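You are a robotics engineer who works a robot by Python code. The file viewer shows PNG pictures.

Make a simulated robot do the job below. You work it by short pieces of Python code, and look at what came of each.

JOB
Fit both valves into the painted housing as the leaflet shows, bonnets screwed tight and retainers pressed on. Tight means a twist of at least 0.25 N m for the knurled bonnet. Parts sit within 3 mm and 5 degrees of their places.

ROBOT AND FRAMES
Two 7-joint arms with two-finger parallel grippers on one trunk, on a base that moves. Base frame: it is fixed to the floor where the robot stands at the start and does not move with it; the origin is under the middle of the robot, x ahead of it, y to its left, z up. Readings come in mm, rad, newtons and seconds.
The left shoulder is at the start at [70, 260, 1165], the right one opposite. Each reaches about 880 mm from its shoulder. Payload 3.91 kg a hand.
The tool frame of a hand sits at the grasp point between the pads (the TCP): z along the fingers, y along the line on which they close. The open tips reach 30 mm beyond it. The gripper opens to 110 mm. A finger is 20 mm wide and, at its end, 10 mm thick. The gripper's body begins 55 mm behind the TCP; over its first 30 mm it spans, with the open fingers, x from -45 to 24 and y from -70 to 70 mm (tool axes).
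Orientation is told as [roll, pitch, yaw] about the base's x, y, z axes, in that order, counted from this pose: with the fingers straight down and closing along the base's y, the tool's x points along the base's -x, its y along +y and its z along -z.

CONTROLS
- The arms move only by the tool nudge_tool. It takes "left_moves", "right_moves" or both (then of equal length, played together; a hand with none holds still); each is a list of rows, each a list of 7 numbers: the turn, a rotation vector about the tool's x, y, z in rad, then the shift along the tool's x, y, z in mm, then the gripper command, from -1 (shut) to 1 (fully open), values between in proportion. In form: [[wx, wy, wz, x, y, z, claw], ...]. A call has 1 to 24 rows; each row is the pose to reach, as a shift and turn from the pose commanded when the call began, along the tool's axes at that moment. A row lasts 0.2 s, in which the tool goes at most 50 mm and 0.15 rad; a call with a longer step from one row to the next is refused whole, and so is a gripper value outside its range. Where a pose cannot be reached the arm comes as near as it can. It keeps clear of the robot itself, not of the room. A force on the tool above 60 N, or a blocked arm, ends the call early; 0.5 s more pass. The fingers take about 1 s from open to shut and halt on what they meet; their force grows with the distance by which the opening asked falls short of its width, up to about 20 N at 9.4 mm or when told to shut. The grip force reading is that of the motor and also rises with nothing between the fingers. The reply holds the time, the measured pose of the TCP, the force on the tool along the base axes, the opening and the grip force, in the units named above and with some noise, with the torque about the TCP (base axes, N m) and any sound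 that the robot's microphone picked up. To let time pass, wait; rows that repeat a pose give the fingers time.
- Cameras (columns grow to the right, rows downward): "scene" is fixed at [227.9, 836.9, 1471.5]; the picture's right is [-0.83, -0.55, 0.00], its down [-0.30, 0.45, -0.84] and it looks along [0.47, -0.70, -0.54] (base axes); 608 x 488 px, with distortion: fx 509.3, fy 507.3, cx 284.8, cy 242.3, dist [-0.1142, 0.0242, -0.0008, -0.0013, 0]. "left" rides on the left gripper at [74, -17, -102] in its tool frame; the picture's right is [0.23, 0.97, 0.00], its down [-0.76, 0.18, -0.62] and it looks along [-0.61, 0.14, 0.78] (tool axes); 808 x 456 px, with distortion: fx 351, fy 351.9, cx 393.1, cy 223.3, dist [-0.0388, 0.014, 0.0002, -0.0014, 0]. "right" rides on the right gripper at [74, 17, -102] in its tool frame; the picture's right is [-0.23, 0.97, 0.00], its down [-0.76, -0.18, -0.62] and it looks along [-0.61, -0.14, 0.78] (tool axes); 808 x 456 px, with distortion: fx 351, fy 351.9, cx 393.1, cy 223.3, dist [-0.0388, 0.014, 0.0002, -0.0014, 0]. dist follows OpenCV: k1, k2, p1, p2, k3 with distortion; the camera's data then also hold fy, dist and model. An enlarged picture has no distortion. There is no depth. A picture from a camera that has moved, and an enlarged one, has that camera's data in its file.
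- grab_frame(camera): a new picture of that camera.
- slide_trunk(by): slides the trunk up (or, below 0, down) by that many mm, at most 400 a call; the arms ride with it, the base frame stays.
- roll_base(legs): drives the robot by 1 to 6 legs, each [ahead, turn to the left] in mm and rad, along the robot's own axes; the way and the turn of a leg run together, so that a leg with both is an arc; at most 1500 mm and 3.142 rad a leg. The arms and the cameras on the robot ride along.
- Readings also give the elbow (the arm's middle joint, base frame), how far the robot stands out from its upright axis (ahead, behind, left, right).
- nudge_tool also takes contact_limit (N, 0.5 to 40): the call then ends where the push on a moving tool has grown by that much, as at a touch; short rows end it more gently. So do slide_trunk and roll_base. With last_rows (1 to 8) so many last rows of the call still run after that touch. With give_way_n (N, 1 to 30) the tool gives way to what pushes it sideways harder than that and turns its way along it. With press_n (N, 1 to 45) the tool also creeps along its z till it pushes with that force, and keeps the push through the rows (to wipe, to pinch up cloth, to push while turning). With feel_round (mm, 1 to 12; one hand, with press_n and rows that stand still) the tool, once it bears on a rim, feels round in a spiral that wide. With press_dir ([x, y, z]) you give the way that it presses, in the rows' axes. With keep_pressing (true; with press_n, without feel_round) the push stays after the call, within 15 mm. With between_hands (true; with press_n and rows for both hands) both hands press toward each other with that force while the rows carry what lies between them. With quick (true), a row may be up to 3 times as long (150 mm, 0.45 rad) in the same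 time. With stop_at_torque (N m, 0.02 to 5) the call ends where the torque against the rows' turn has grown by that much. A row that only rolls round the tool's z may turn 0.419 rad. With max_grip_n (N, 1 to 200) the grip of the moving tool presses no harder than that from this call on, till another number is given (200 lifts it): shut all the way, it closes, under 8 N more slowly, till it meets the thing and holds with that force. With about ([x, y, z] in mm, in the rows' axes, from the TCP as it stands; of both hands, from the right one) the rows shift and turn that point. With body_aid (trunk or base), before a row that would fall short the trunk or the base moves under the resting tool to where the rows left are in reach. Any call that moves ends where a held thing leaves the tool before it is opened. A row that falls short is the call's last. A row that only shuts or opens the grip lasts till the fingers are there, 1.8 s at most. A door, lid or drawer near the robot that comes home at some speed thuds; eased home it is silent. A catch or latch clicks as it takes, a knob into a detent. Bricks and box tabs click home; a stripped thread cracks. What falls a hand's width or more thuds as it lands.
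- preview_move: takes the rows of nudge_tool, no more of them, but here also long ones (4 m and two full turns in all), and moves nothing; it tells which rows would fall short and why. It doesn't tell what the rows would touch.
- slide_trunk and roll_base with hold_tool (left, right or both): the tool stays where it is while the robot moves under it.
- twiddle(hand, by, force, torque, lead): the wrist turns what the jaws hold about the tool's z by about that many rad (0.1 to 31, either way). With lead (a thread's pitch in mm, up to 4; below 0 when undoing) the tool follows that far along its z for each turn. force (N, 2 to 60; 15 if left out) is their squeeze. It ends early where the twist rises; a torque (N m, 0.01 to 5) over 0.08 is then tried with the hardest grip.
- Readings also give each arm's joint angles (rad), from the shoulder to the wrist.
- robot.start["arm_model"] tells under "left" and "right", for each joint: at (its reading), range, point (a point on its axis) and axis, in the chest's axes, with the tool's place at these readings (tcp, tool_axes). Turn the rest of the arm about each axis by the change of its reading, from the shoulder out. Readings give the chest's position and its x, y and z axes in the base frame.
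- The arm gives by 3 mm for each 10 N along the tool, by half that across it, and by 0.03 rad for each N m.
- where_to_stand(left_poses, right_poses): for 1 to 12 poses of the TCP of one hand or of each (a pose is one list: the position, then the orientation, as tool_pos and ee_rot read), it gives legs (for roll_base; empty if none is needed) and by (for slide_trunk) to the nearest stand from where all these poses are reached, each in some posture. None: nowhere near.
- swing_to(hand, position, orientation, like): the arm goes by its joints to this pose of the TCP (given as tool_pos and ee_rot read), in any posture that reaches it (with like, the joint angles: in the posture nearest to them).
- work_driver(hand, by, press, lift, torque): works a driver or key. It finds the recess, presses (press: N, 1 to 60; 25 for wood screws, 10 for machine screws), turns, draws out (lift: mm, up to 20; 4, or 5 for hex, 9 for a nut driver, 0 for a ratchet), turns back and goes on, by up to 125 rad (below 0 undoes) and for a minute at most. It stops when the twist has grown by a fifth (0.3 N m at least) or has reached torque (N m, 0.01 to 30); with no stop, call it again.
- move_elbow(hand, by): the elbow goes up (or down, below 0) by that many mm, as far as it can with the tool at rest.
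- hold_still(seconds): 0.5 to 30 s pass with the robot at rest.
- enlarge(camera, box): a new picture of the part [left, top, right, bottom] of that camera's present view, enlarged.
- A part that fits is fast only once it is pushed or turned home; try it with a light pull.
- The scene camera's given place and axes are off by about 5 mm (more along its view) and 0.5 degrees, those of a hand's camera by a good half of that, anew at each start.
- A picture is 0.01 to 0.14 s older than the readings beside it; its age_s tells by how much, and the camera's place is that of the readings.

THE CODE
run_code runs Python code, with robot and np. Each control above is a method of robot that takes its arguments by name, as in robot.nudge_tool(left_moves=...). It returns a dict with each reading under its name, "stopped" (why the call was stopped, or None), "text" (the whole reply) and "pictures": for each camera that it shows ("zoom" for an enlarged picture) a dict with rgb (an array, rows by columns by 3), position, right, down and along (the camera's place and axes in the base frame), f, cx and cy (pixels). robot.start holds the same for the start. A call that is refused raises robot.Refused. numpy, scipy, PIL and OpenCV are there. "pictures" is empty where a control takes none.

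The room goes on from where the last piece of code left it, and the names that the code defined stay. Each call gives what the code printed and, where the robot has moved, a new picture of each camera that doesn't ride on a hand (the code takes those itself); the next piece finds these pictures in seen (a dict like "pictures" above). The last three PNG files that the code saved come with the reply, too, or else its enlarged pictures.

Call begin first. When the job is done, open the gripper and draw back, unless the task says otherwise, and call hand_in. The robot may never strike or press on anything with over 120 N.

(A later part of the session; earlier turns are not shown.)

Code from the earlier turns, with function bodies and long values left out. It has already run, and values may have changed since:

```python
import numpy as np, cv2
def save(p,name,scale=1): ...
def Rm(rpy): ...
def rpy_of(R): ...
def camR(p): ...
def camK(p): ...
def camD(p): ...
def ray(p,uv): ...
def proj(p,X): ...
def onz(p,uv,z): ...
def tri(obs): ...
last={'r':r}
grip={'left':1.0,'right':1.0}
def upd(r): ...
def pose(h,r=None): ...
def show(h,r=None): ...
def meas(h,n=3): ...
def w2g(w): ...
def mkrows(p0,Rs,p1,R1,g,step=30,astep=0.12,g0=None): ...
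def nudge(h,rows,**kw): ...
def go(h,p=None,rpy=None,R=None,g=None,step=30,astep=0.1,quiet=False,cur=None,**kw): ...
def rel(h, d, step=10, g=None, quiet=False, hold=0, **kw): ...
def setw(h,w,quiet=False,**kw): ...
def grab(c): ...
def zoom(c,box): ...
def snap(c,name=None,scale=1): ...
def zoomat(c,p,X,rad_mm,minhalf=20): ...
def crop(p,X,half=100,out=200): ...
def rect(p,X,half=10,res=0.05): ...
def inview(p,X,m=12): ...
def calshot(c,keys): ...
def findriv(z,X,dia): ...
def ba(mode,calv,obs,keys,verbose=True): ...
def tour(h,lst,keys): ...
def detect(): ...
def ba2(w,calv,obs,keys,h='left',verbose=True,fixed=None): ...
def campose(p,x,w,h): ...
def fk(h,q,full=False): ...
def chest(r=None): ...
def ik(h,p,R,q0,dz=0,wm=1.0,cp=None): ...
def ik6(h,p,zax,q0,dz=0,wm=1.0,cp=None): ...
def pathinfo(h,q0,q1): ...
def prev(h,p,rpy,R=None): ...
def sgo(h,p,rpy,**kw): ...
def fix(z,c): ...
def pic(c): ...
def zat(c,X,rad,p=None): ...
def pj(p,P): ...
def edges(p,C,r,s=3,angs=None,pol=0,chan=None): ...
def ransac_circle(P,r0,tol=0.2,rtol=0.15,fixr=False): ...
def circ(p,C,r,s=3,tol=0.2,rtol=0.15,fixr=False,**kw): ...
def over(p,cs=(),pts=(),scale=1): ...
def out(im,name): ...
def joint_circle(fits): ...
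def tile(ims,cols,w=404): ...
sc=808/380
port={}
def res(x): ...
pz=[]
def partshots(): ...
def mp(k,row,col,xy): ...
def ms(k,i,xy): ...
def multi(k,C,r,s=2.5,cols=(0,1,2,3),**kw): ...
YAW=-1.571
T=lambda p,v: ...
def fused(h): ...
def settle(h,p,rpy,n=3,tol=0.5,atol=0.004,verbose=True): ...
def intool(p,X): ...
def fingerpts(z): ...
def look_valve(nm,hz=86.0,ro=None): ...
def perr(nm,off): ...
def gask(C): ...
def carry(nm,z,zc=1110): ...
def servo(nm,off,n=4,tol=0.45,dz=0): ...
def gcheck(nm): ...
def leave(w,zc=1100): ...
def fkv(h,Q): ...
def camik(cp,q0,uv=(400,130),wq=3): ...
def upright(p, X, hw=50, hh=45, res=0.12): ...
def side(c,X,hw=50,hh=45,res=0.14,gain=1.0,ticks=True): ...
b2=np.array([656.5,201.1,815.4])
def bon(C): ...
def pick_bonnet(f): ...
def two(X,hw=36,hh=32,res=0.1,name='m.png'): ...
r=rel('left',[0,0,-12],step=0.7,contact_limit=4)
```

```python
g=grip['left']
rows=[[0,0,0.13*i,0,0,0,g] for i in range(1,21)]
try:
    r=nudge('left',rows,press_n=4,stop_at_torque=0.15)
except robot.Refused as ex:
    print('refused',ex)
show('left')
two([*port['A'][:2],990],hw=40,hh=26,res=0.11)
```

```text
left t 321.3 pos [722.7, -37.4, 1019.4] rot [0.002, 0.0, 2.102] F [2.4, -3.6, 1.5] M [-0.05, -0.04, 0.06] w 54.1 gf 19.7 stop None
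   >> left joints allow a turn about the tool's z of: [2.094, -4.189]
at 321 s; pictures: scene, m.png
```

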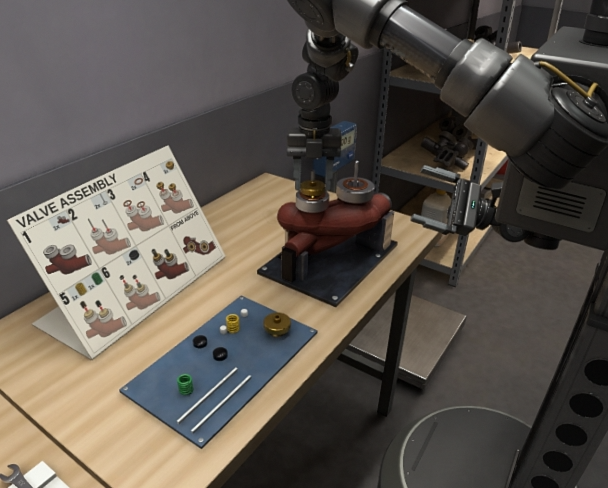

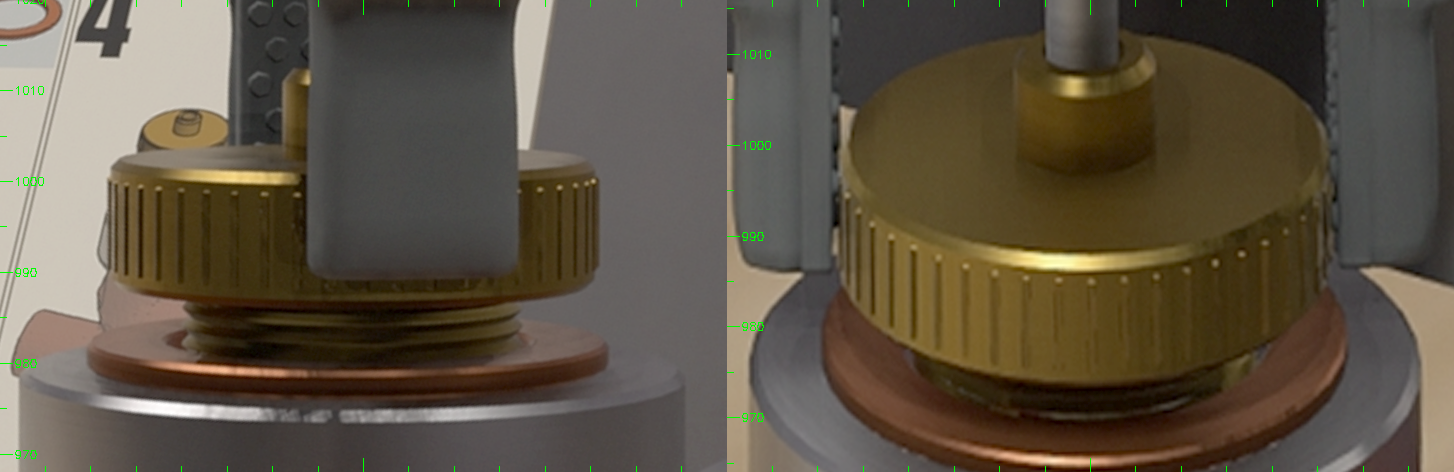

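```python
r=upd(robot.twiddle(hand='left',by=9.4,force=15,torque=0.4,lead=2.0)); show('left')
grip['left']=w2g(r['left_gripper_width'])
two([*port['A'][:2],990],hw=40,hh=26,res=0.11)
```

```text
left t 357.2 pos [722.3, -37.1, 1013.6] rot [0.009, 0.004, 2.123] F [-0.2, -0.4, 0.4] M [0.0, 0.0, 0.0] w 68.8 gf 0.1 stop None
   >> fingers rolled: 9.407 | strokes: 5
at 357 s; pictures: scene, m.png
```

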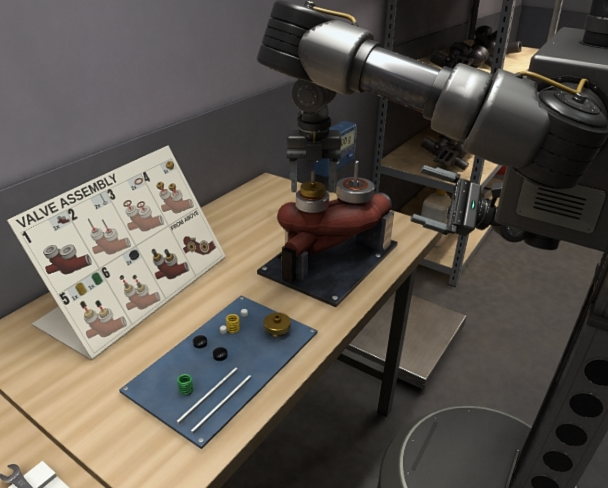

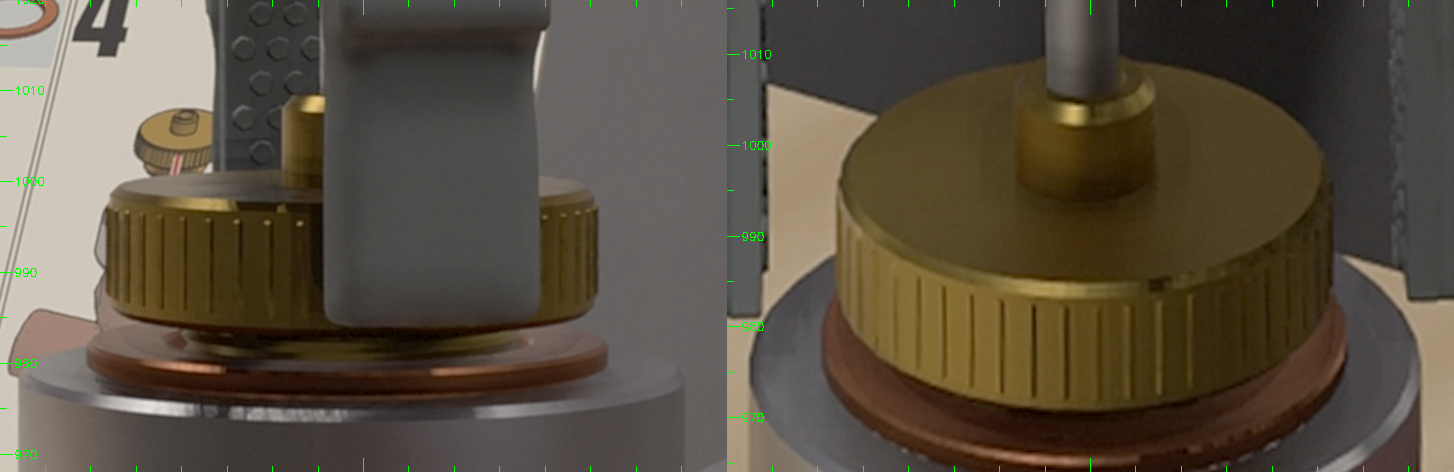

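```python
p0,Rs=fused('left'); yw=rpy_of(Rs)[2]
go('left',[722.0,-36.6,1016.8],[0,0,yw],cur=(p0,Rs),step=2)
upd(robot.hold_still(seconds=0.5)); show('left'); d,z,fp=perr('A',[0,0,20])
r=upd(robot.twiddle(hand='left',by=14,force=15,torque=0.4,lead=2.0)); show('left')
grip['left']=w2g(r['left_gripper_width'])
two([*port['A'][:2],990],hw=40,hh=26,res=0.11)
```

```text
left t 358.1 pos [720.6, -36.8, 1017.2] rot [-0.002, 0.005, 2.122] F [0.1, 0.2, -1.0] M [0.0, 0.0, 0.01] w 68.8 gf 0.0 stop None
   >> left joints allow a turn about the tool's z of: [2.094, -4.189]
left t 358.6 pos [720.7, -37.0, 1017.4] rot [0.0, 0.008, 2.121] F [-0.8, -0.1, 0.2] M [0.02, -0.03, -0.03] w 68.8 gf 0.0 stop None
port-part [  0.535   0.054 -20.999] r 35.63 67
left t 403.3 pos [721.9, -36.9, 1011.7] rot [0.002, -0.005, 1.391] F [0.2, 0.6, 0.0] M [0.01, -0.03, 0.0] w 68.5 gf 0.0 stop the twist at the wrist rose to the torque asked for
   >> fingers rolled: 10.263 | strokes: 6 | stopped: the twist at the wrist rose to the torque asked for
at 403 s; pictures: scene, m.png
```

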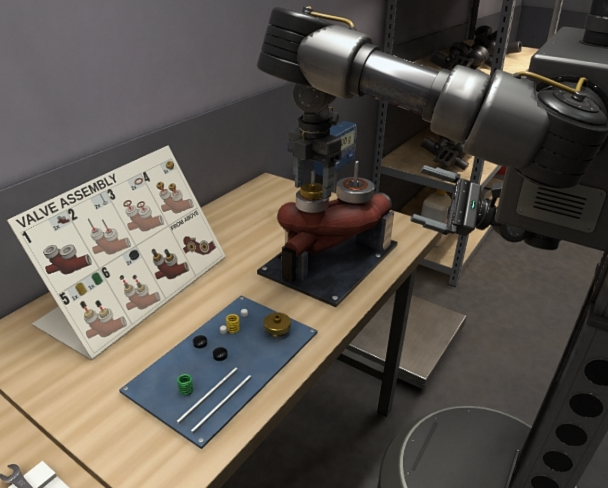

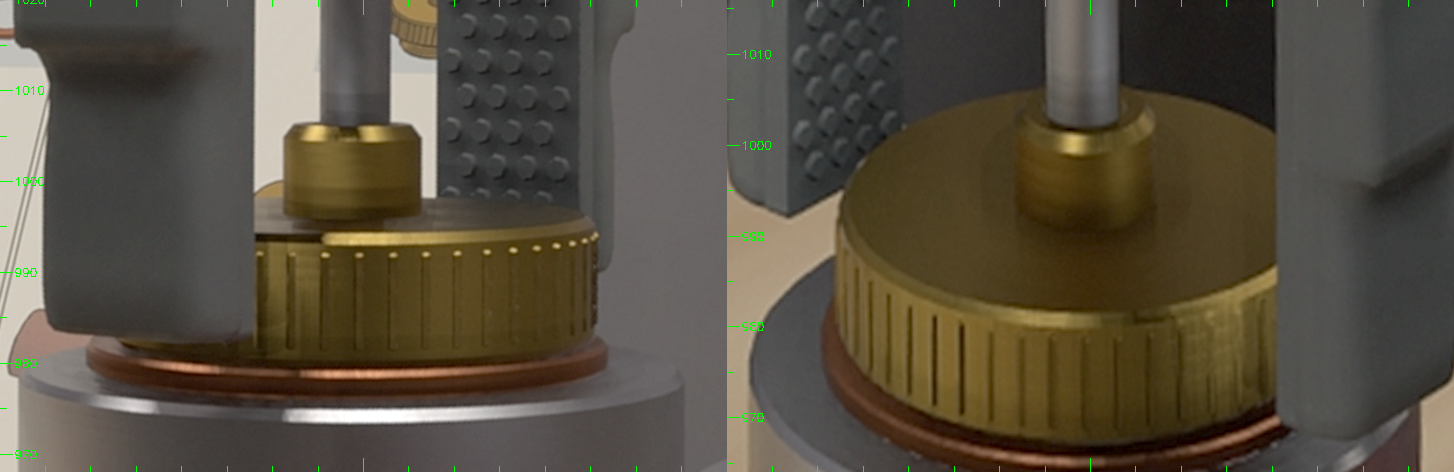

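```python
def torque_check(nm):
    rel('left',[0,0,2.5],step=2,hold=1,quiet=True)
    setw('left',59,quiet=True); setw('left',30,max_grip_n=20)
    a=side('scene',port[nm]+[0,0,10],40,20,0.1,gain=1.5)
    g=grip['left']; y0=last['r']['left_ee_rot'][2]
    for i in range(14):
        r=nudge('left',[[0,0,0.008,0,0,0,g]]*3); print(i,round(r['left_ee_rot'][2]-y0,3),r['left_moment'],r['left_wrist_force'],[l for l in r['text'].split('\n') if 'sound' in l or 'hear' in l])
        if abs(r['left_moment'][2])>0.33: break
    b=side('scene',port[nm]+[0,0,10],40,20,0.1,gain=1.5)
    setw('left',70); out(np.vstack([a,b]),'n.png')
torque_check('A')
```

```text
left t 405.7 pos [721.8, -37.5, 1015.4] rot [0.001, -0.003, 1.391] F [0.9, 0.1, -0.1] M [0.0, 0.02, -0.01] w 52.6 gf 20.0 stop None
   >> left joints allow a turn about the tool's z of: [1.222, -4.887]
0 0.0 [-0.05, -0.02, 0.32] [0.8, -2.0, 1.3] []
1 -0.002 [-0.03, 0.01, 0.47] [0.2, -0.1, 0.4] []
left t 407.9 pos [721.5, -36.3, 1015.1] rot [-0.001, 0.0, 1.381] F [0.1, -0.7, 0.5] M [0.01, -0.01, 0.01] w 69.5 gf 0.0 stop None
   >> left joints allow a turn about the tool's z of: [1.222, -4.887]
at 408 s; pictures: scene, n.png
```

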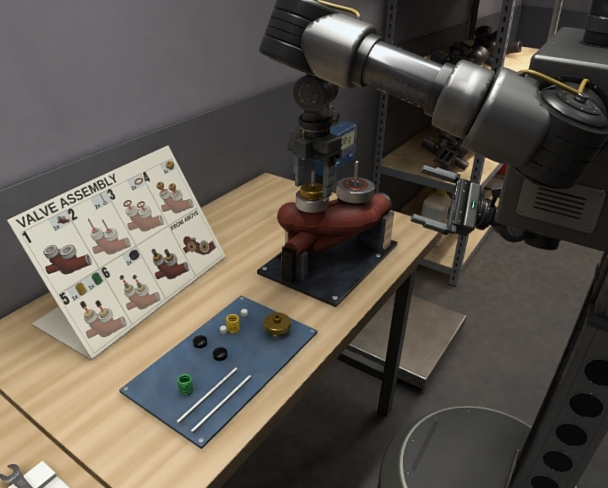

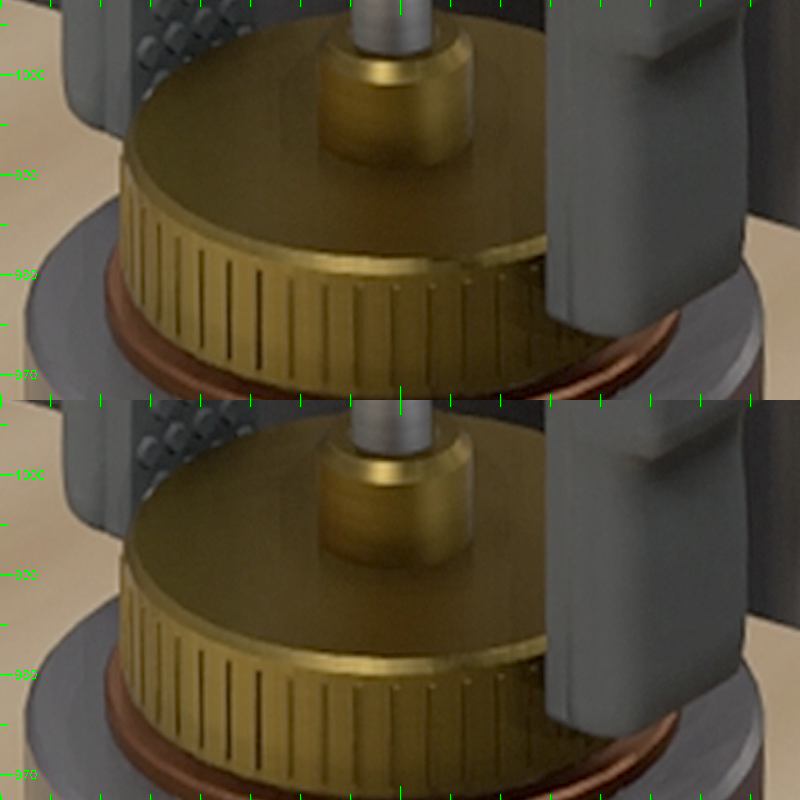

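```python
def rise_unwind(zc=1100):
    p0,Rs=pose('left'); r=rel('left',[0,0,zc-p0[2]],step=10,quiet=True); assert not r['stopped']
    p0,Rs=pose('left'); yw=rpy_of(Rs)[2]
    if yw>0 or yw<-3.0: sgo('left',p0,[0,0,-3.0],astep=0.14,quiet=True)
    sgo('left',p0,[0,0,YAW],astep=0.14,quiet=True); print(last['r']['left_joint angles'])
rise_unwind()
leave(68)
sgo('left',[b2[0],b2[1],930],[0,0,YAW],quiet=True)
sgo('left',[b2[0],b2[1],865],[0,0,YAW],step=15); settle('left',[b2[0],b2[1],865],[0,0,YAW],n=1)
z,f,h=bon(b2); s=zat('scene',b2+[0,0,10],50)
out(tile([over(z,[f[:2],h[:2]],fingerpts(z)),over(s,[f[:2]],fingerpts(z))],2,750),'m.png')
```

```text
[2.044, 0.15, -1.955, 1.637, -1.23, 0.447, 1.466]
left t 422.4 pos [656.9, 198.5, 862.9] rot [-0.003, 0.0, -1.57] F [-0.3, 0.2, -0.3] M [0.06, -0.01, 0.0] w 67.6 gf 0.1 stop None
   >> left joints allow a turn about the tool's z of: [4.189, -1.92]
settled [656.549 201.509 865.206] [-0.002  0.    -1.569] iters 1
bonnet [656.233 201.218 815.4  ] 25.9 96 hole [656.146 201.761 826.3  ] 4.54 tool [656.549 201.509 865.206] [-0.002  0.    -1.569] in tool [-0.291 -0.238 49.807] [ 0.253 -0.342 38.907]
at 424 s; pictures: scene, m.png
```

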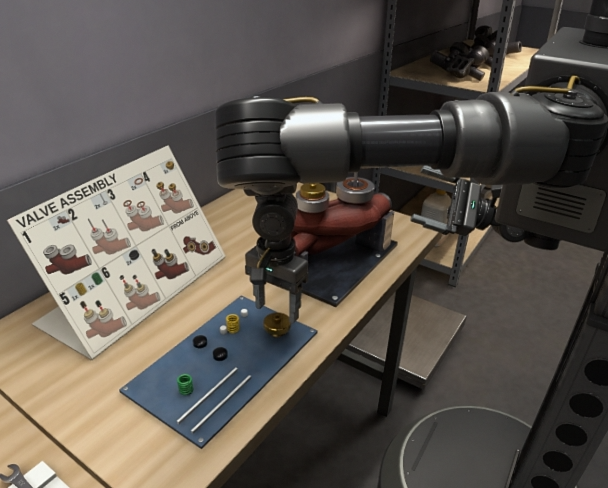

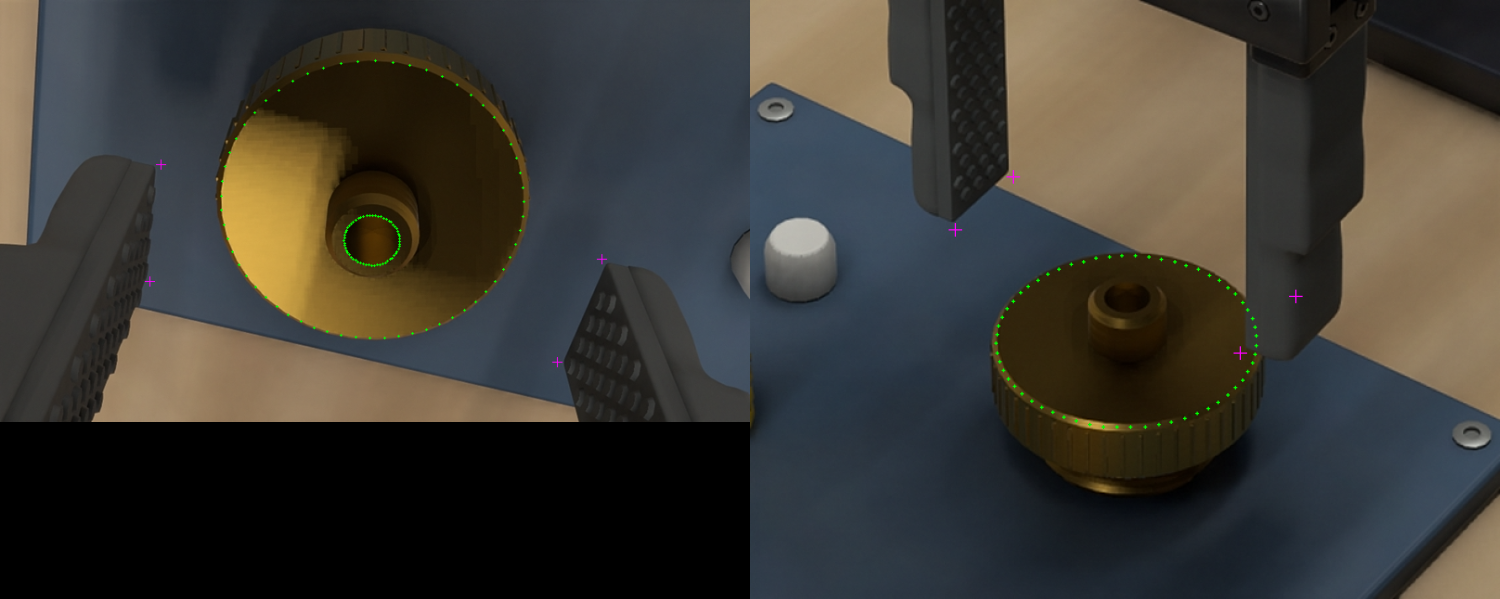

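```python
boff=pick_bonnet(f); print(boff)
assert abs(last['r']['left_gripper_width']-54)<2
carry('B',1088,zc=1120)
settle('left',[666.4,-134.3,1087],[0,0,YAW],n=1)
two([*port['B'][:2],1045],name='n.png')
```

```text
left t 426.0 pos [654.0, 201.3, 834.0] rot [0.005, 0.007, -1.572] F [0.0, 0.8, 0.0] M [-0.03, -0.01, -0.01] w 67.6 gf 0.0 stop None
   >> left joints allow a turn about the tool's z of: [4.189, -1.92]
bonnet [655.281 201.672 815.4  ] 25.92 93 hole [655.178 202.259 826.3  ] 4.54 tool [654.276 201.014 834.5  ] [ 0.004  0.007 -1.571] in tool [ 0.532  0.921 19.108] [1.192 0.866 8.212]
bonnet [655.746 201.155 815.4  ] 25.97 96 hole [655.653 201.821 826.3  ] 4.54 tool [655.02  200.867 834.456] [-0.004 -0.001 -1.568] in tool [ 0.301  0.799 19.053] [0.959 0.666 8.153]
bonnet [656.06  201.546 815.4  ] 25.83 97 hole [655.962 202.234 826.3  ] 4.52 tool [656.294 201.486 833.627] [-0.004 -0.001 -1.568] in tool [ 0.073 -0.17  18.227] [ 0.755 -0.304  7.327]
left t 429.5 pos [655.5, 202.5, 832.5] rot [-0.003, -0.001, -1.569] F [-0.2, 0.3, 0.3] M [-0.02, 0.0, 0.02] w 53.4 gf 20.0 stop None
   >> left joints allow a turn about the tool's z of: [4.189, -1.92]
bonnet [656.045 201.6   815.4  ] 25.81 101 hole [655.938 202.292 826.3  ] 4.52 tool [656.131 201.62  833.434] [-0.004 -0.001 -1.57 ] in tool [-0.005 -0.022 18.034] [ 0.678 -0.167  7.134]
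left t 430.9 pos [655.9, 201.3, 852.9] rot [-0.005, -0.001, -1.567] F [1.1, 0.0, -3.6] M [-0.03, 0.0, -0.02] w 53.4 gf 19.9 stop None
   >> left joints allow a turn about the tool's z of: [4.189, -1.92]
bonnet [656.87  201.418 835.598] 25.81 104 hole [656.756 202.102 846.498] 4.51 tool [656.952 201.419 853.632] [-0.004 -0.    -1.568] in tool [ 0.008 -0.006 18.034] [ 0.687 -0.164  7.134]
[ 0.008 -0.006 18.034]
left t 440.2 pos [665.6, -132.4, 1087.0] rot [0.002, 0.003, -1.57] F [0.1, 0.1, -4.6] M [0.01, -0.01, 0.05] w 53.4 gf 19.6 stop None
   >> left joints allow a turn about the tool's z of: [4.363, -1.222]
settled [ 667.144 -133.188 1085.85 ] [-0.001 -0.007 -1.579] iters 1
at 442 s; pictures: scene, m.png, n.png
```

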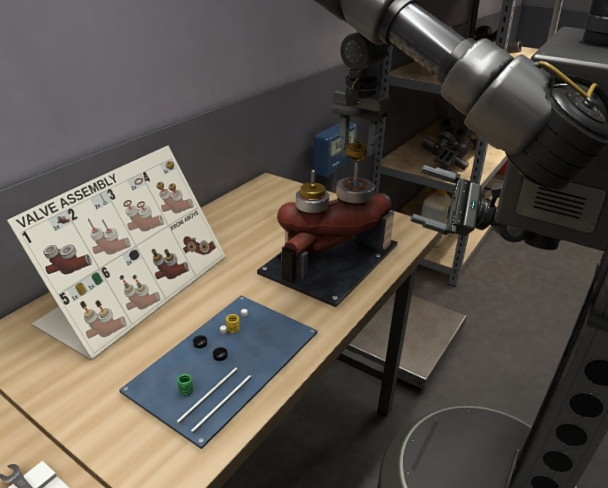

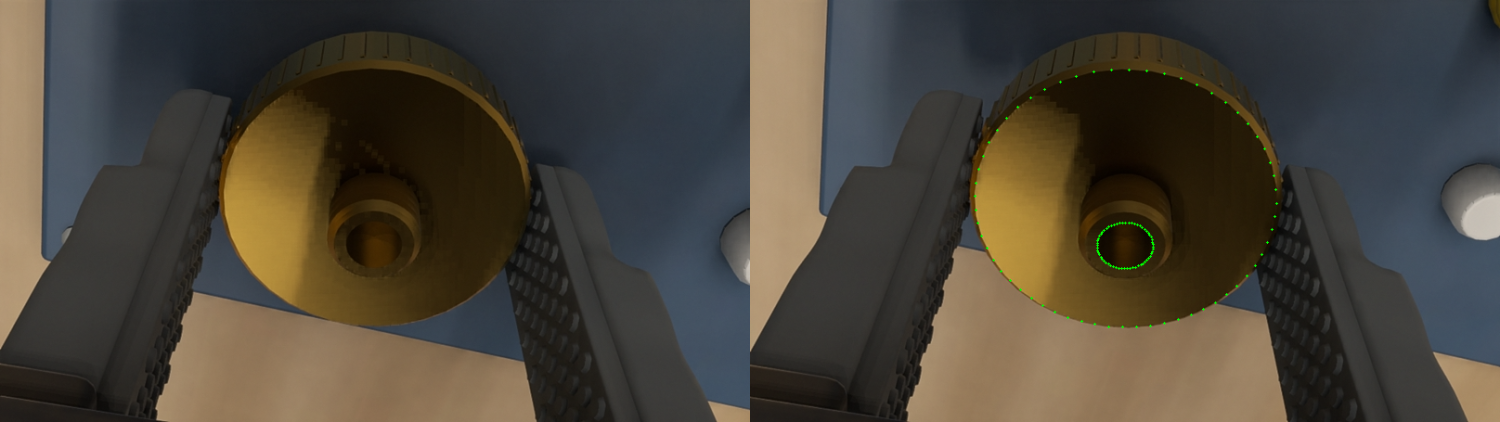

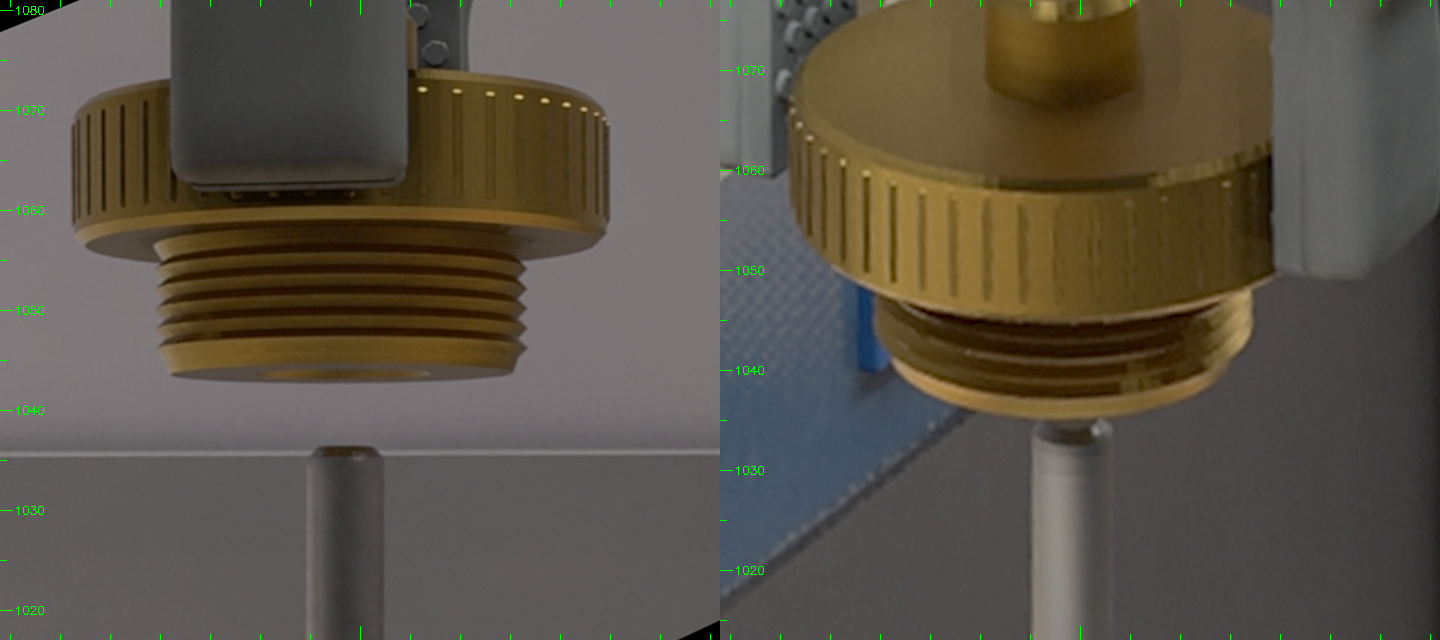

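```python
p0,Rs=fused('left')
go('left',p0+[-0.6,-0.7,-1],[-0.002,-0.002,YAW],cur=(p0,Rs),step=1)
r=rel('left',[0,0,-26],step=1.5,contact_limit=3)
if not r['stopped']:
    p0,Rs=fused('left'); r=rel('left',[0,-0.6,1029-p0[2]],step=2,contact_limit=3)
upd(robot.hold_still(seconds=0.5)); show('left')
d,z,fp=perr('B',[0.6,-0.1,44.4])
two([*port['B'][:2],990],hw=45,hh=26,res=0.12)
```

```text
left t 442.7 pos [666.2, -133.8, 1084.5] rot [0.002, 0.006, -1.568] F [0.4, 0.6, -3.6] M [0.0, 0.0, 0.06] w 53.4 gf 20.3 stop None
   >> left joints allow a turn about the tool's z of: [4.189, -1.222]
left t 446.7 pos [665.5, -134.4, 1059.3] rot [0.002, 0.005, -1.568] F [-0.3, -0.9, -3.7] M [0.01, -0.03, 0.01] w 53.4 gf 20.2 stop None
   >> left joints allow a turn about the tool's z of: [4.189, -1.222]
left t 450.3 pos [665.6, -134.4, 1027.4] rot [0.002, 0.006, -1.568] F [0.5, -0.4, -3.9] M [0.03, -0.02, -0.01] w 53.4 gf 20.1 stop None
   >> left joints allow a turn about the tool's z of: [4.014, -1.222]
left t 450.8 pos [665.5, -134.5, 1027.5] rot [0.002, 0.006, -1.568] F [0.2, -0.2, -4.0] M [-0.01, -0.04, -0.01] w 53.4 gf 20.1 stop None
port-part [ 0.556 -0.3   -6.84 ] r 41.8 60
at 451 s; pictures: scene, m.png
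```

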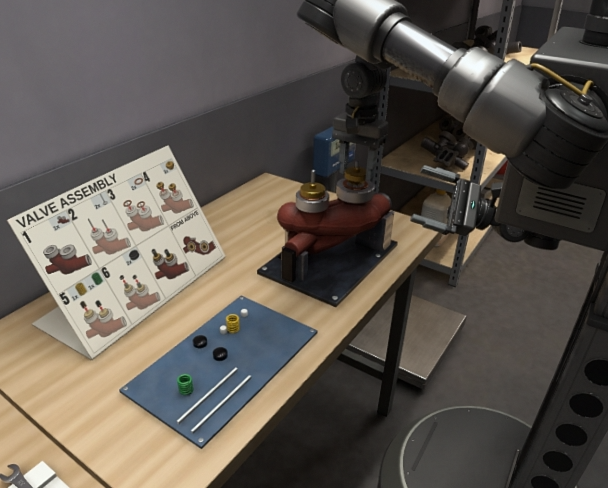

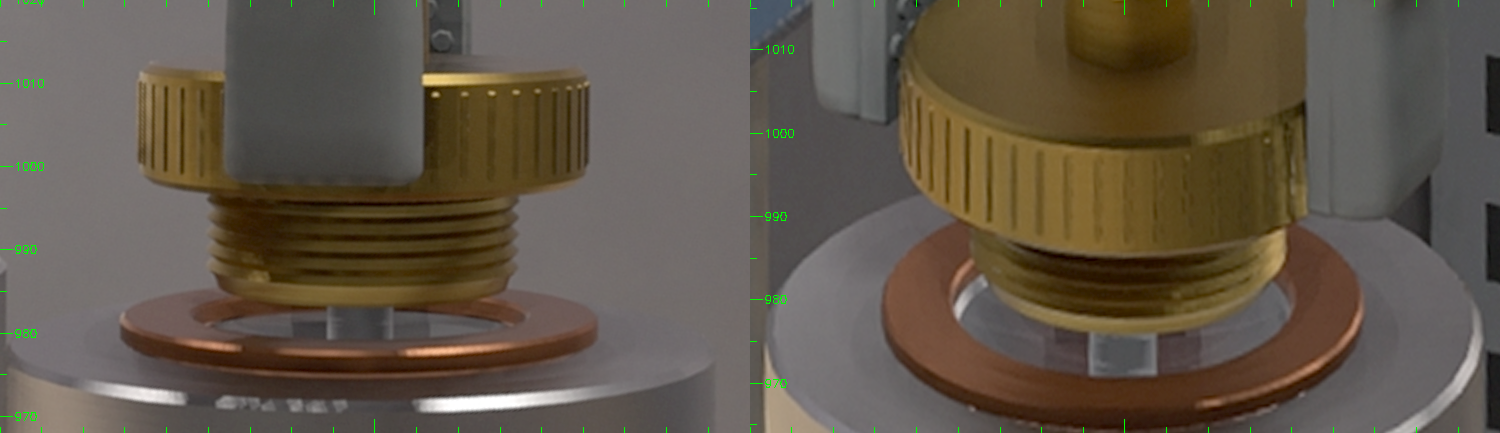

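```python
r=rel('left',[0.4,0,-13],step=0.7,contact_limit=4)
V=pic('left'); print(V['tcp'],'bottom',V['tcp'][2]-44.4)
two([*port['B'][:2],990],hw=45,hh=26,res=0.12,name='n.png')
if V['tcp'][2]-44.4<975.5:
    g=grip['left']; r=nudge('left',[[0,0,0.13*i,0,0,0,g] for i in range(1,21)],press_n=4,stop_at_torque=0.15); show('left')
    two([*port['B'][:2],990],hw=45,hh=26,res=0.12)
```

```text
left t 455.1 pos [666.5, -133.9, 1019.3] rot [0.0, 0.005, -1.57] F [-0.9, 0.3, -3.6] M [-0.03, 0.1, -0.01] w 53.4 gf 20.2 stop stopped in row 19 (left hand): the force on the tool changed by as much as was asked; the commanded pose now lies on the row's line, as far along as the tool got
   >> left joints allow a turn about the tool's z of: [4.014, -1.222] | stopped in row 19 (left hand): the force on the tool changed by as much as was asked; the commanded pose now lies on the row's line, as far along as the tool got
[ 666.331 -134.718 1019.325] bottom 974.9249702573034
left t 459.5 pos [665.8, -136.0, 1018.1] rot [0.001, 0.0, 2.117] F [-0.4, -2.8, 1.2] M [-0.01, 0.03, 0.06] w 53.4 gf 20.3 stop None
   >> left joints allow a turn about the tool's z of: [1.92, -3.84]
at 460 s; pictures: scene, n.png, m.png
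```

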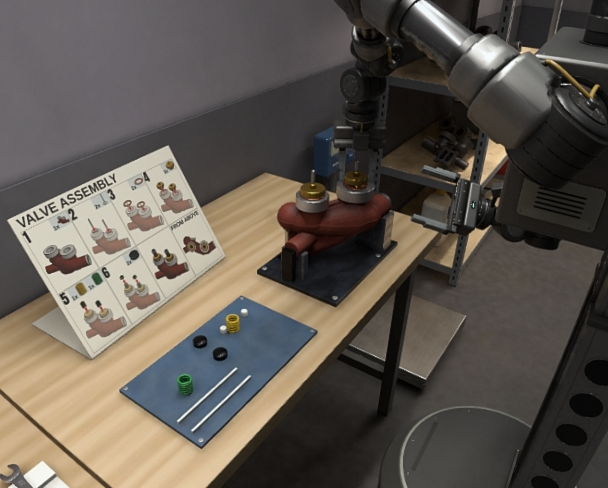

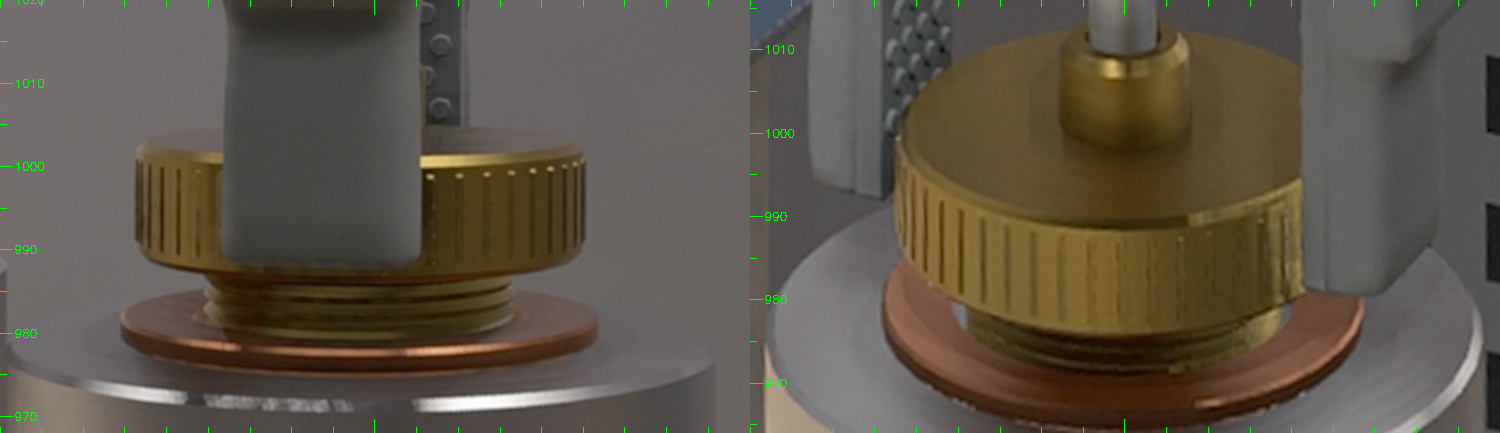

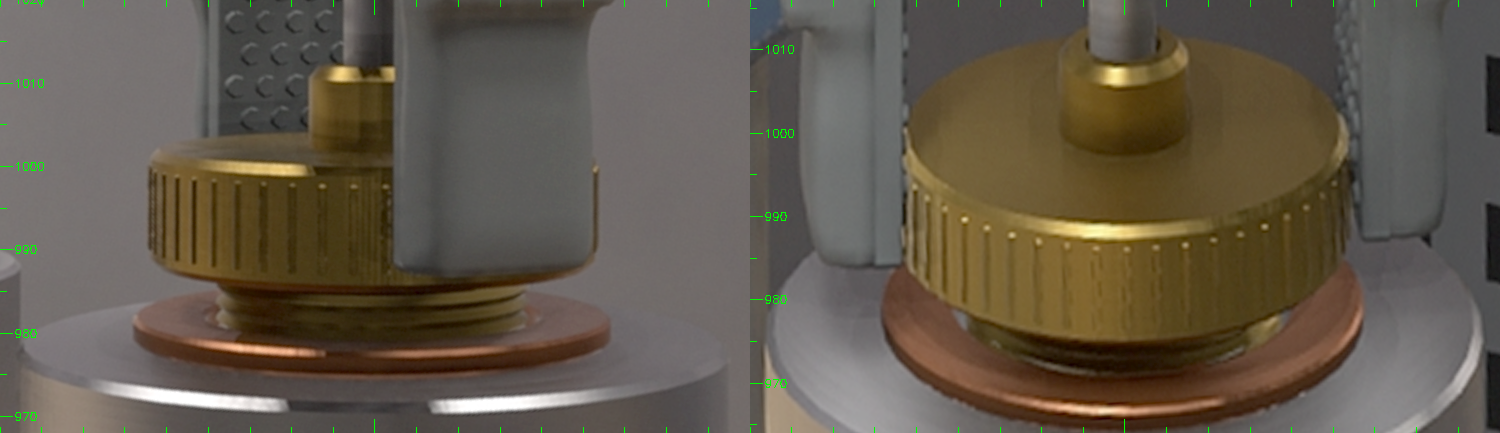

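```python
setw('left',66); p0,Rs=fused('left'); yw=rpy_of(Rs)[2]
go('left',[666.2,-134.5,1020.5],[0,0,yw],cur=(p0,Rs),step=2)
upd(robot.hold_still(seconds=0.5)); d,z,fp=perr('B',[0,0,20])
r=upd(robot.twiddle(hand='left',by=11,force=15,torque=0.4,lead=2.0)); show('left')
grip['left']=w2g(r['left_gripper_width'])
two([*port['B'][:2],990],hw=45,hh=26,res=0.12)
```

```text
left t 460.9 pos [666.2, -136.1, 1018.1] rot [0.001, 0.002, 2.119] F [-0.1, -0.5, 0.0] M [0.01, 0.02, -0.04] w 66.4 gf 0.0 stop None
   >> left joints allow a turn about the tool's z of: [1.92, -3.84]
left t 461.7 pos [666.4, -132.1, 1019.1] rot [0.001, -0.008, 2.12] F [-0.1, -0.2, 0.1] M [-0.02, -0.01, 0.0] w 66.4 gf 0.1 stop None
   >> left joints allow a turn about the tool's z of: [2.269, -3.84]
port-part [ -0.419  -2.274 -22.287] r 41.64 60
left t 501.2 pos [665.4, -134.1, 1013.9] rot [-0.004, -0.01, 0.559] F [-0.8, -0.3, 0.2] M [0.03, -0.01, 0.01] w 68.5 gf 0.1 stop None
   >> fingers rolled: 10.996 | strokes: 5
at 501 s; pictures: scene, m.png
```

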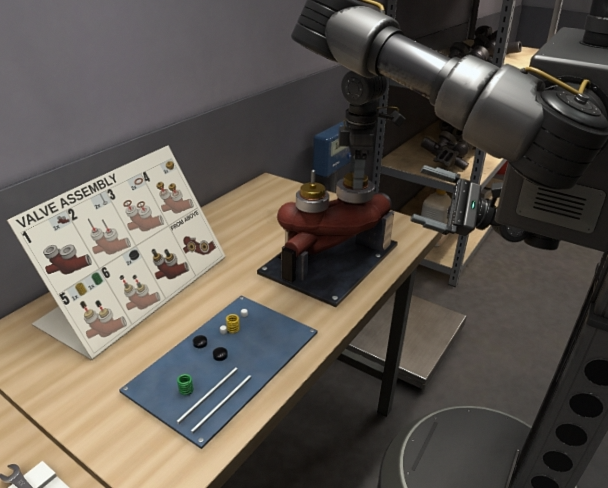

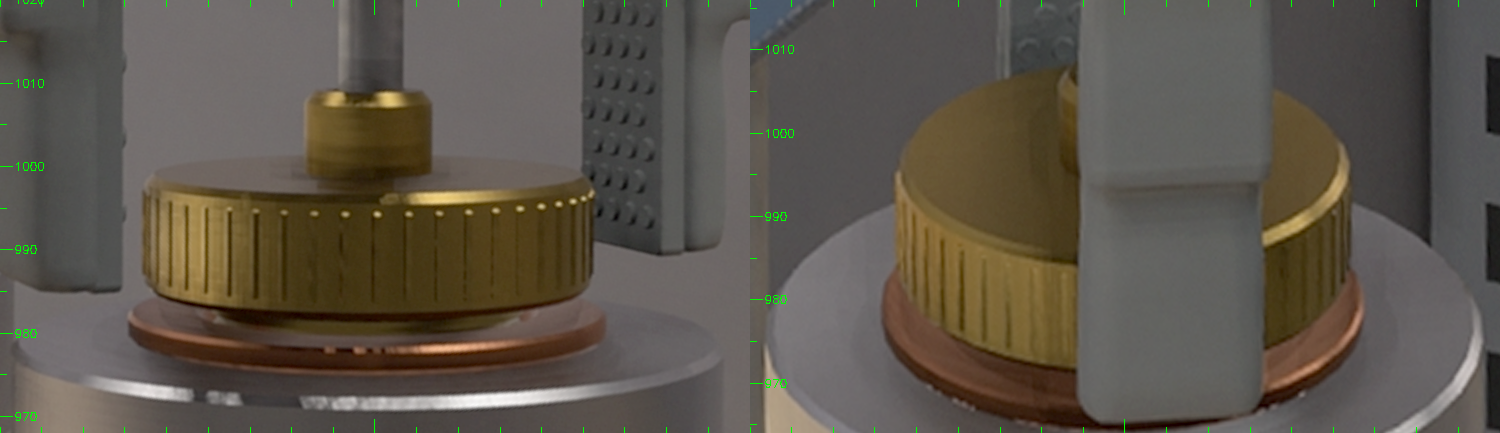

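```python
p0,Rs=fused('left'); yw=rpy_of(Rs)[2]
settle('left',[666.2,-134.5,1017.3],[0,0,yw],n=2,tol=0.9,atol=0.007)
r=upd(robot.twiddle(hand='left',by=13,force=15,torque=0.4,lead=2.0)); show('left')
grip['left']=w2g(r['left_gripper_width'])
two([*port['B'][:2],990],hw=45,hh=26,res=0.12)
```

```text
settled [ 666.512 -134.217 1017.327] [ 0.002 -0.001  0.56 ] iters 1
left t 545.0 pos [667.0, -135.7, 1012.9] rot [0.003, -0.001, 1.98] F [0.5, 0.4, 0.4] M [-0.03, -0.01, 0.02] w 68.2 gf 0.1 stop the twist at the wrist rose to the torque asked for
   >> fingers rolled: 8.971 | strokes: 5 | stopped: the twist at the wrist rose to the torque asked for
at 545 s; pictures: scene, m.png
```

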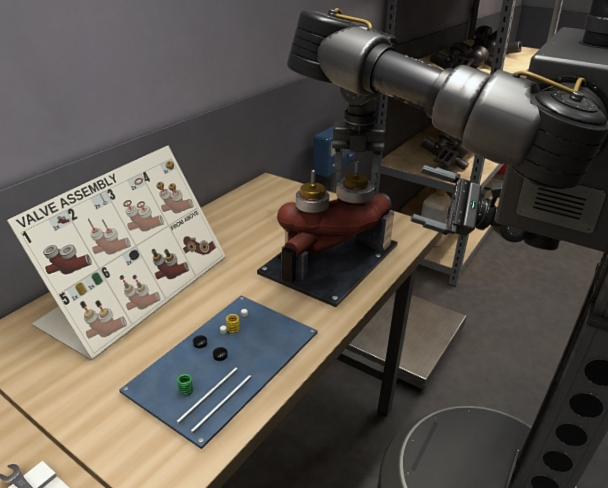

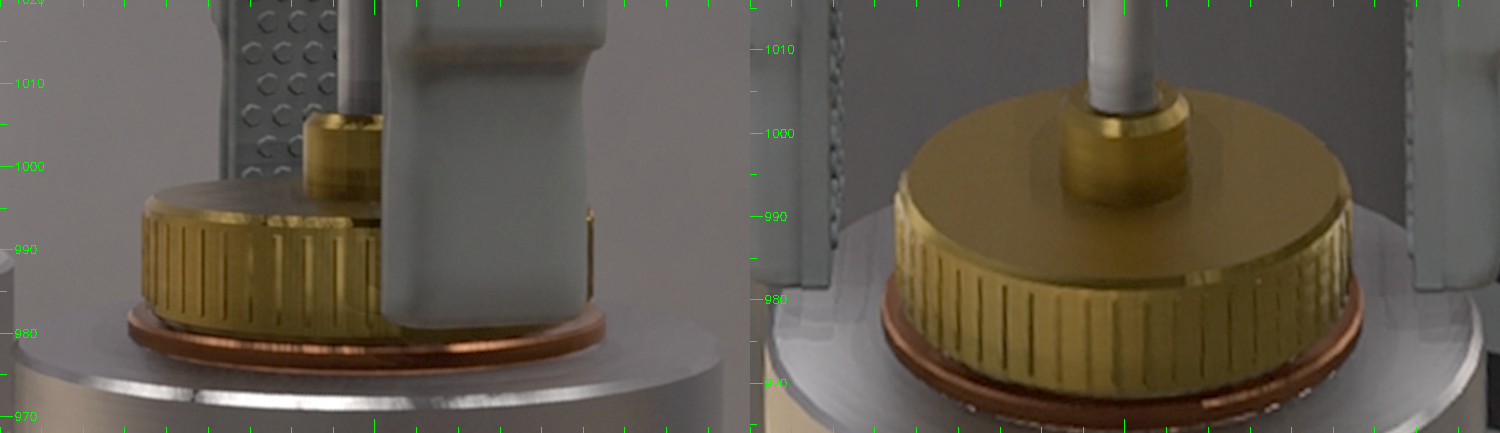

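```python
torque_check('B')
rise_unwind()
leave(40)
a=zoom('scene',[62,268,142,348]); b=zoom('scene',[145,228,225,292])
def br(im,g=1.6): return np.clip(255*(im/255.)**(1/g),0,255).astype(np.uint8)
out(tile([br(a['rgb']),br(b['rgb'])],2,750),'m.png')
s=zat('scene',[690,-90,920],130); save(s,'s.png',1.5)
```

```text
left t 546.9 pos [667.0, -135.0, 1015.6] rot [0.001, -0.001, 1.982] F [0.5, 0.6, 1.1] M [-0.02, 0.03, -0.06] w 51.9 gf 20.5 stop None
   >> left joints allow a turn about the tool's z of: [2.094, -4.014]
0 -0.004 [-0.1, 0.04, 0.15] [-0.6, 1.0, 0.6] []
1 -0.011 [0.02, 0.02, 0.45] [-0.6, 0.6, -0.2] []
left t 549.1 pos [667.5, -135.8, 1016.6] rot [0.002, -0.005, 1.962] F [-0.5, 0.5, 0.0] M [-0.01, 0.02, 0.01] w 70.2 gf 0.1 stop None
   >> left joints allow a turn about the tool's z of: [2.094, -4.014]
[2.035, -0.047, -1.843, 1.663, -1.232, 0.431, 1.716]
at 560 s; pictures: scene, n.png, m.png, s.png
```

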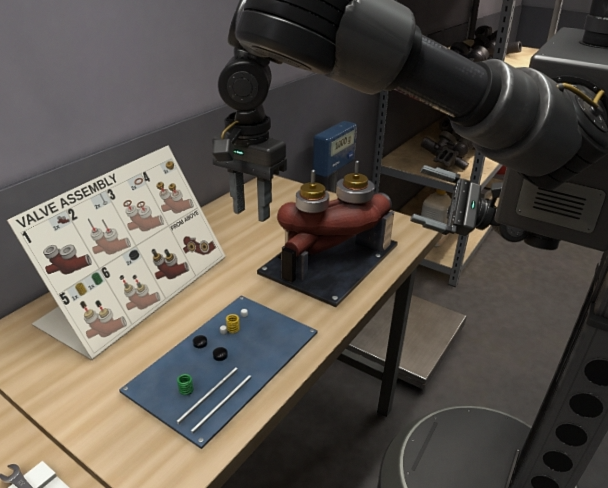

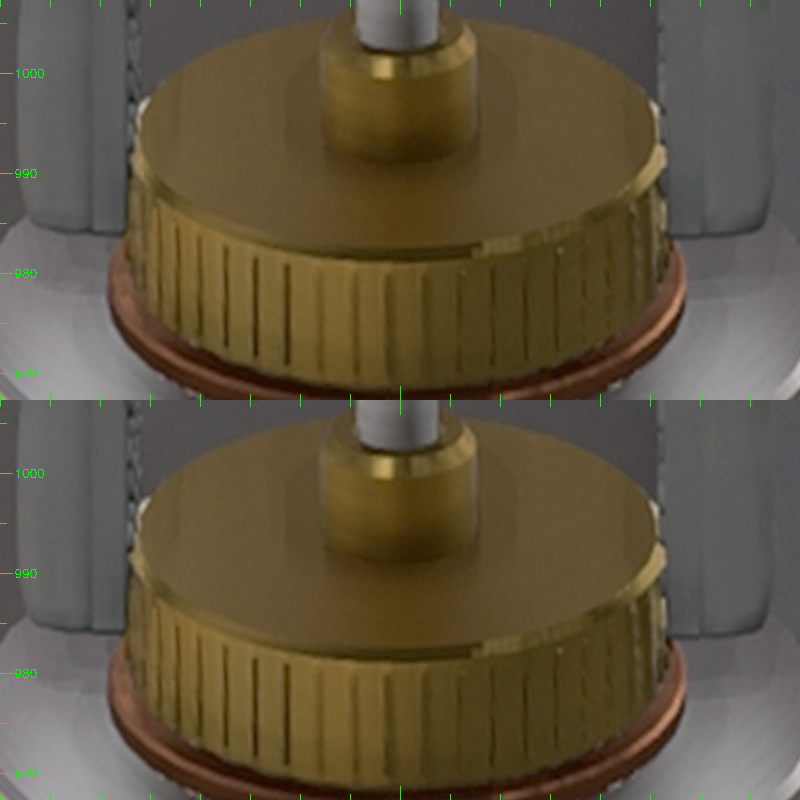

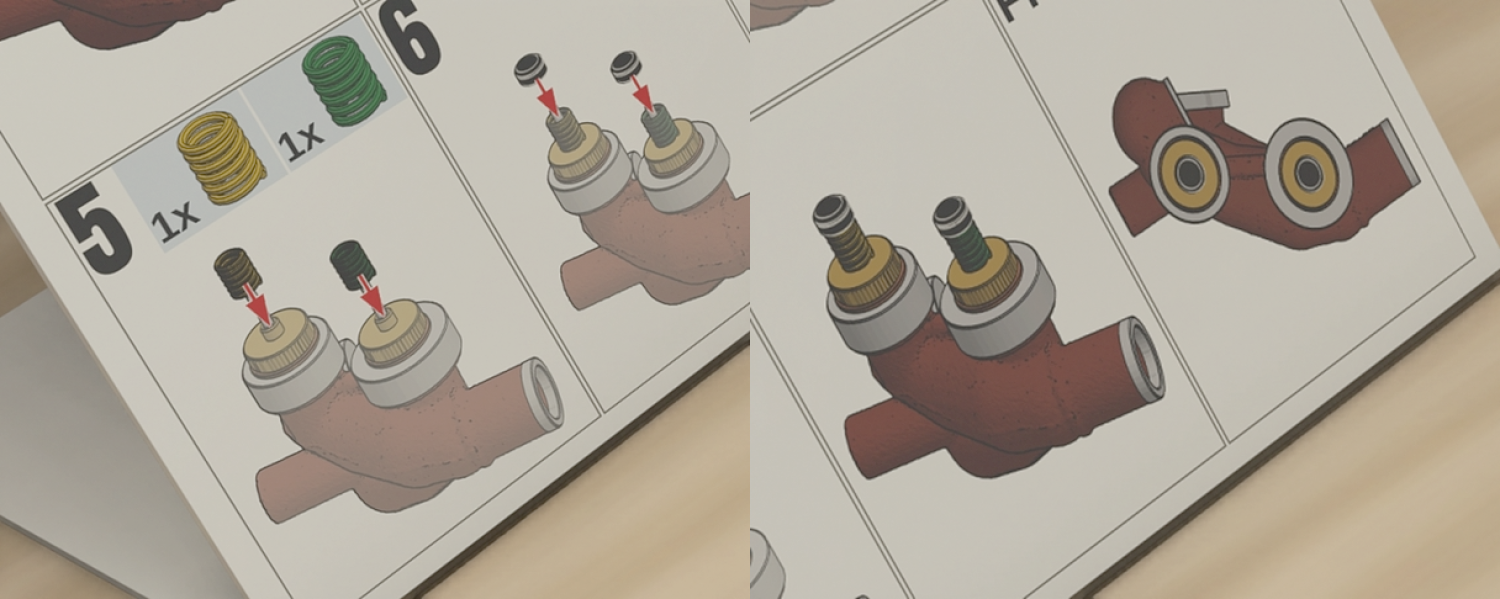

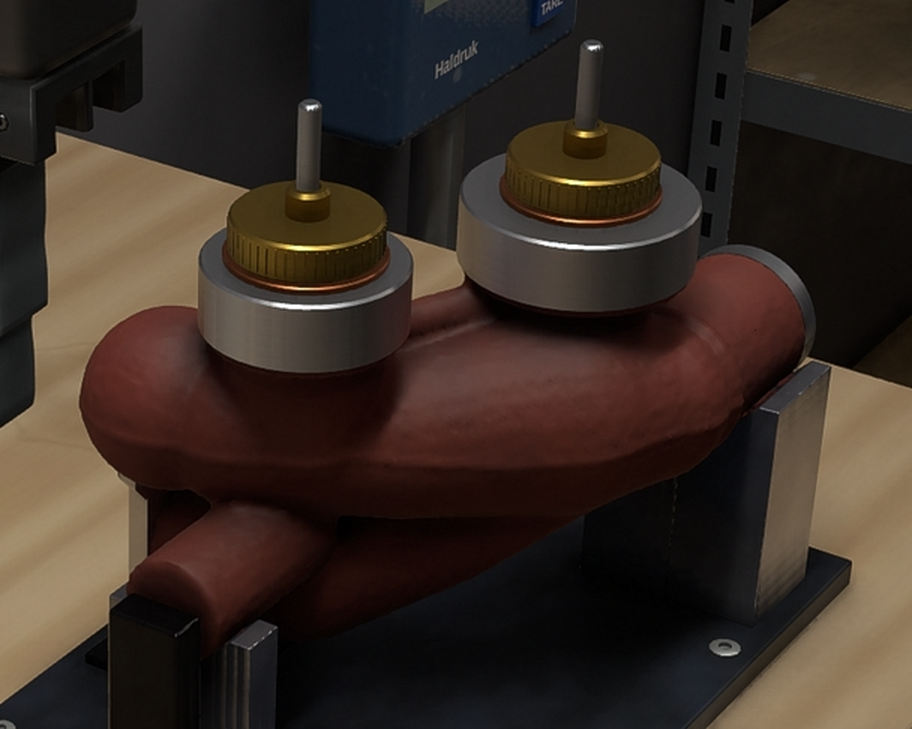

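```python
def mp2(k,row,col,xy): return (pz[col][k],(np.array(xy,float)-[380*col,213*row])*sc)
print('sg',tri([mp2('sg',0,1,(556,116)),mp2('sg',0,2,(965,114)),mp2('sg',0,3,(1366,120)),ms('sg',5,(1250,568))]))
print('sy',tri([mp2('sy',1,0,(187,342)),mp2('sy',1,1,(566,353)),mp2('sy',1,3,(1339,346)),ms('sy',6,(248,967))]))
print('w1',tri([mp2('sy',1,0,(253,251)),mp2('sy',1,1,(636,258)),mp2('sy',1,3,(1415,357)),ms('sy',6,(188,1027))]))
sy=np.array([733.3,244.5,819]); 
sgo('left',[sy[0],sy[1],930],[0,0,YAW],quiet=True)
sgo('left',[sy[0],sy[1],870],[0,0,YAW],step=15); settle('left',[sy[0],sy[1],870],[0,0,YAW],n=1)
V=pic('left'); z=zat('left',sy,24,V)
out(over(z,[(sy,12.3),(sy,8.5)],fingerpts(z),scale=1.4),'a.png')
out(np.hstack([side('right',sy-[0,0,10],30,28,0.1,gain=1.3),side('scene',sy-[0,0,12],30,28,0.1,gain=1.3)]),'m.png')
```

```text
sg (array([700.577, 419.063, 818.956]), [0.17, 0.64, 0.1, 0.5])
sy (array([731.949, 246.941, 818.656]), [0.14, 0.39, 0.36, 0.28])
w1 (array([743.2  , 263.624, 802.203]), [0.53, 0.56, 0.51, 0.61])
left t 563.3 pos [735.9, 245.1, 871.0] rot [0.002, 0.005, -1.564] F [0.0, 0.3, -0.8] M [-0.03, 0.03, 0.0] w 39.9 gf 0.1 stop None
   >> left joints allow a turn about the tool's z of: [4.014, -2.269]
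settled [732.871 244.27  869.85 ] [-0.001 -0.008 -1.571] iters 1
at 565 s; pictures: scene, a.png, m.png
```

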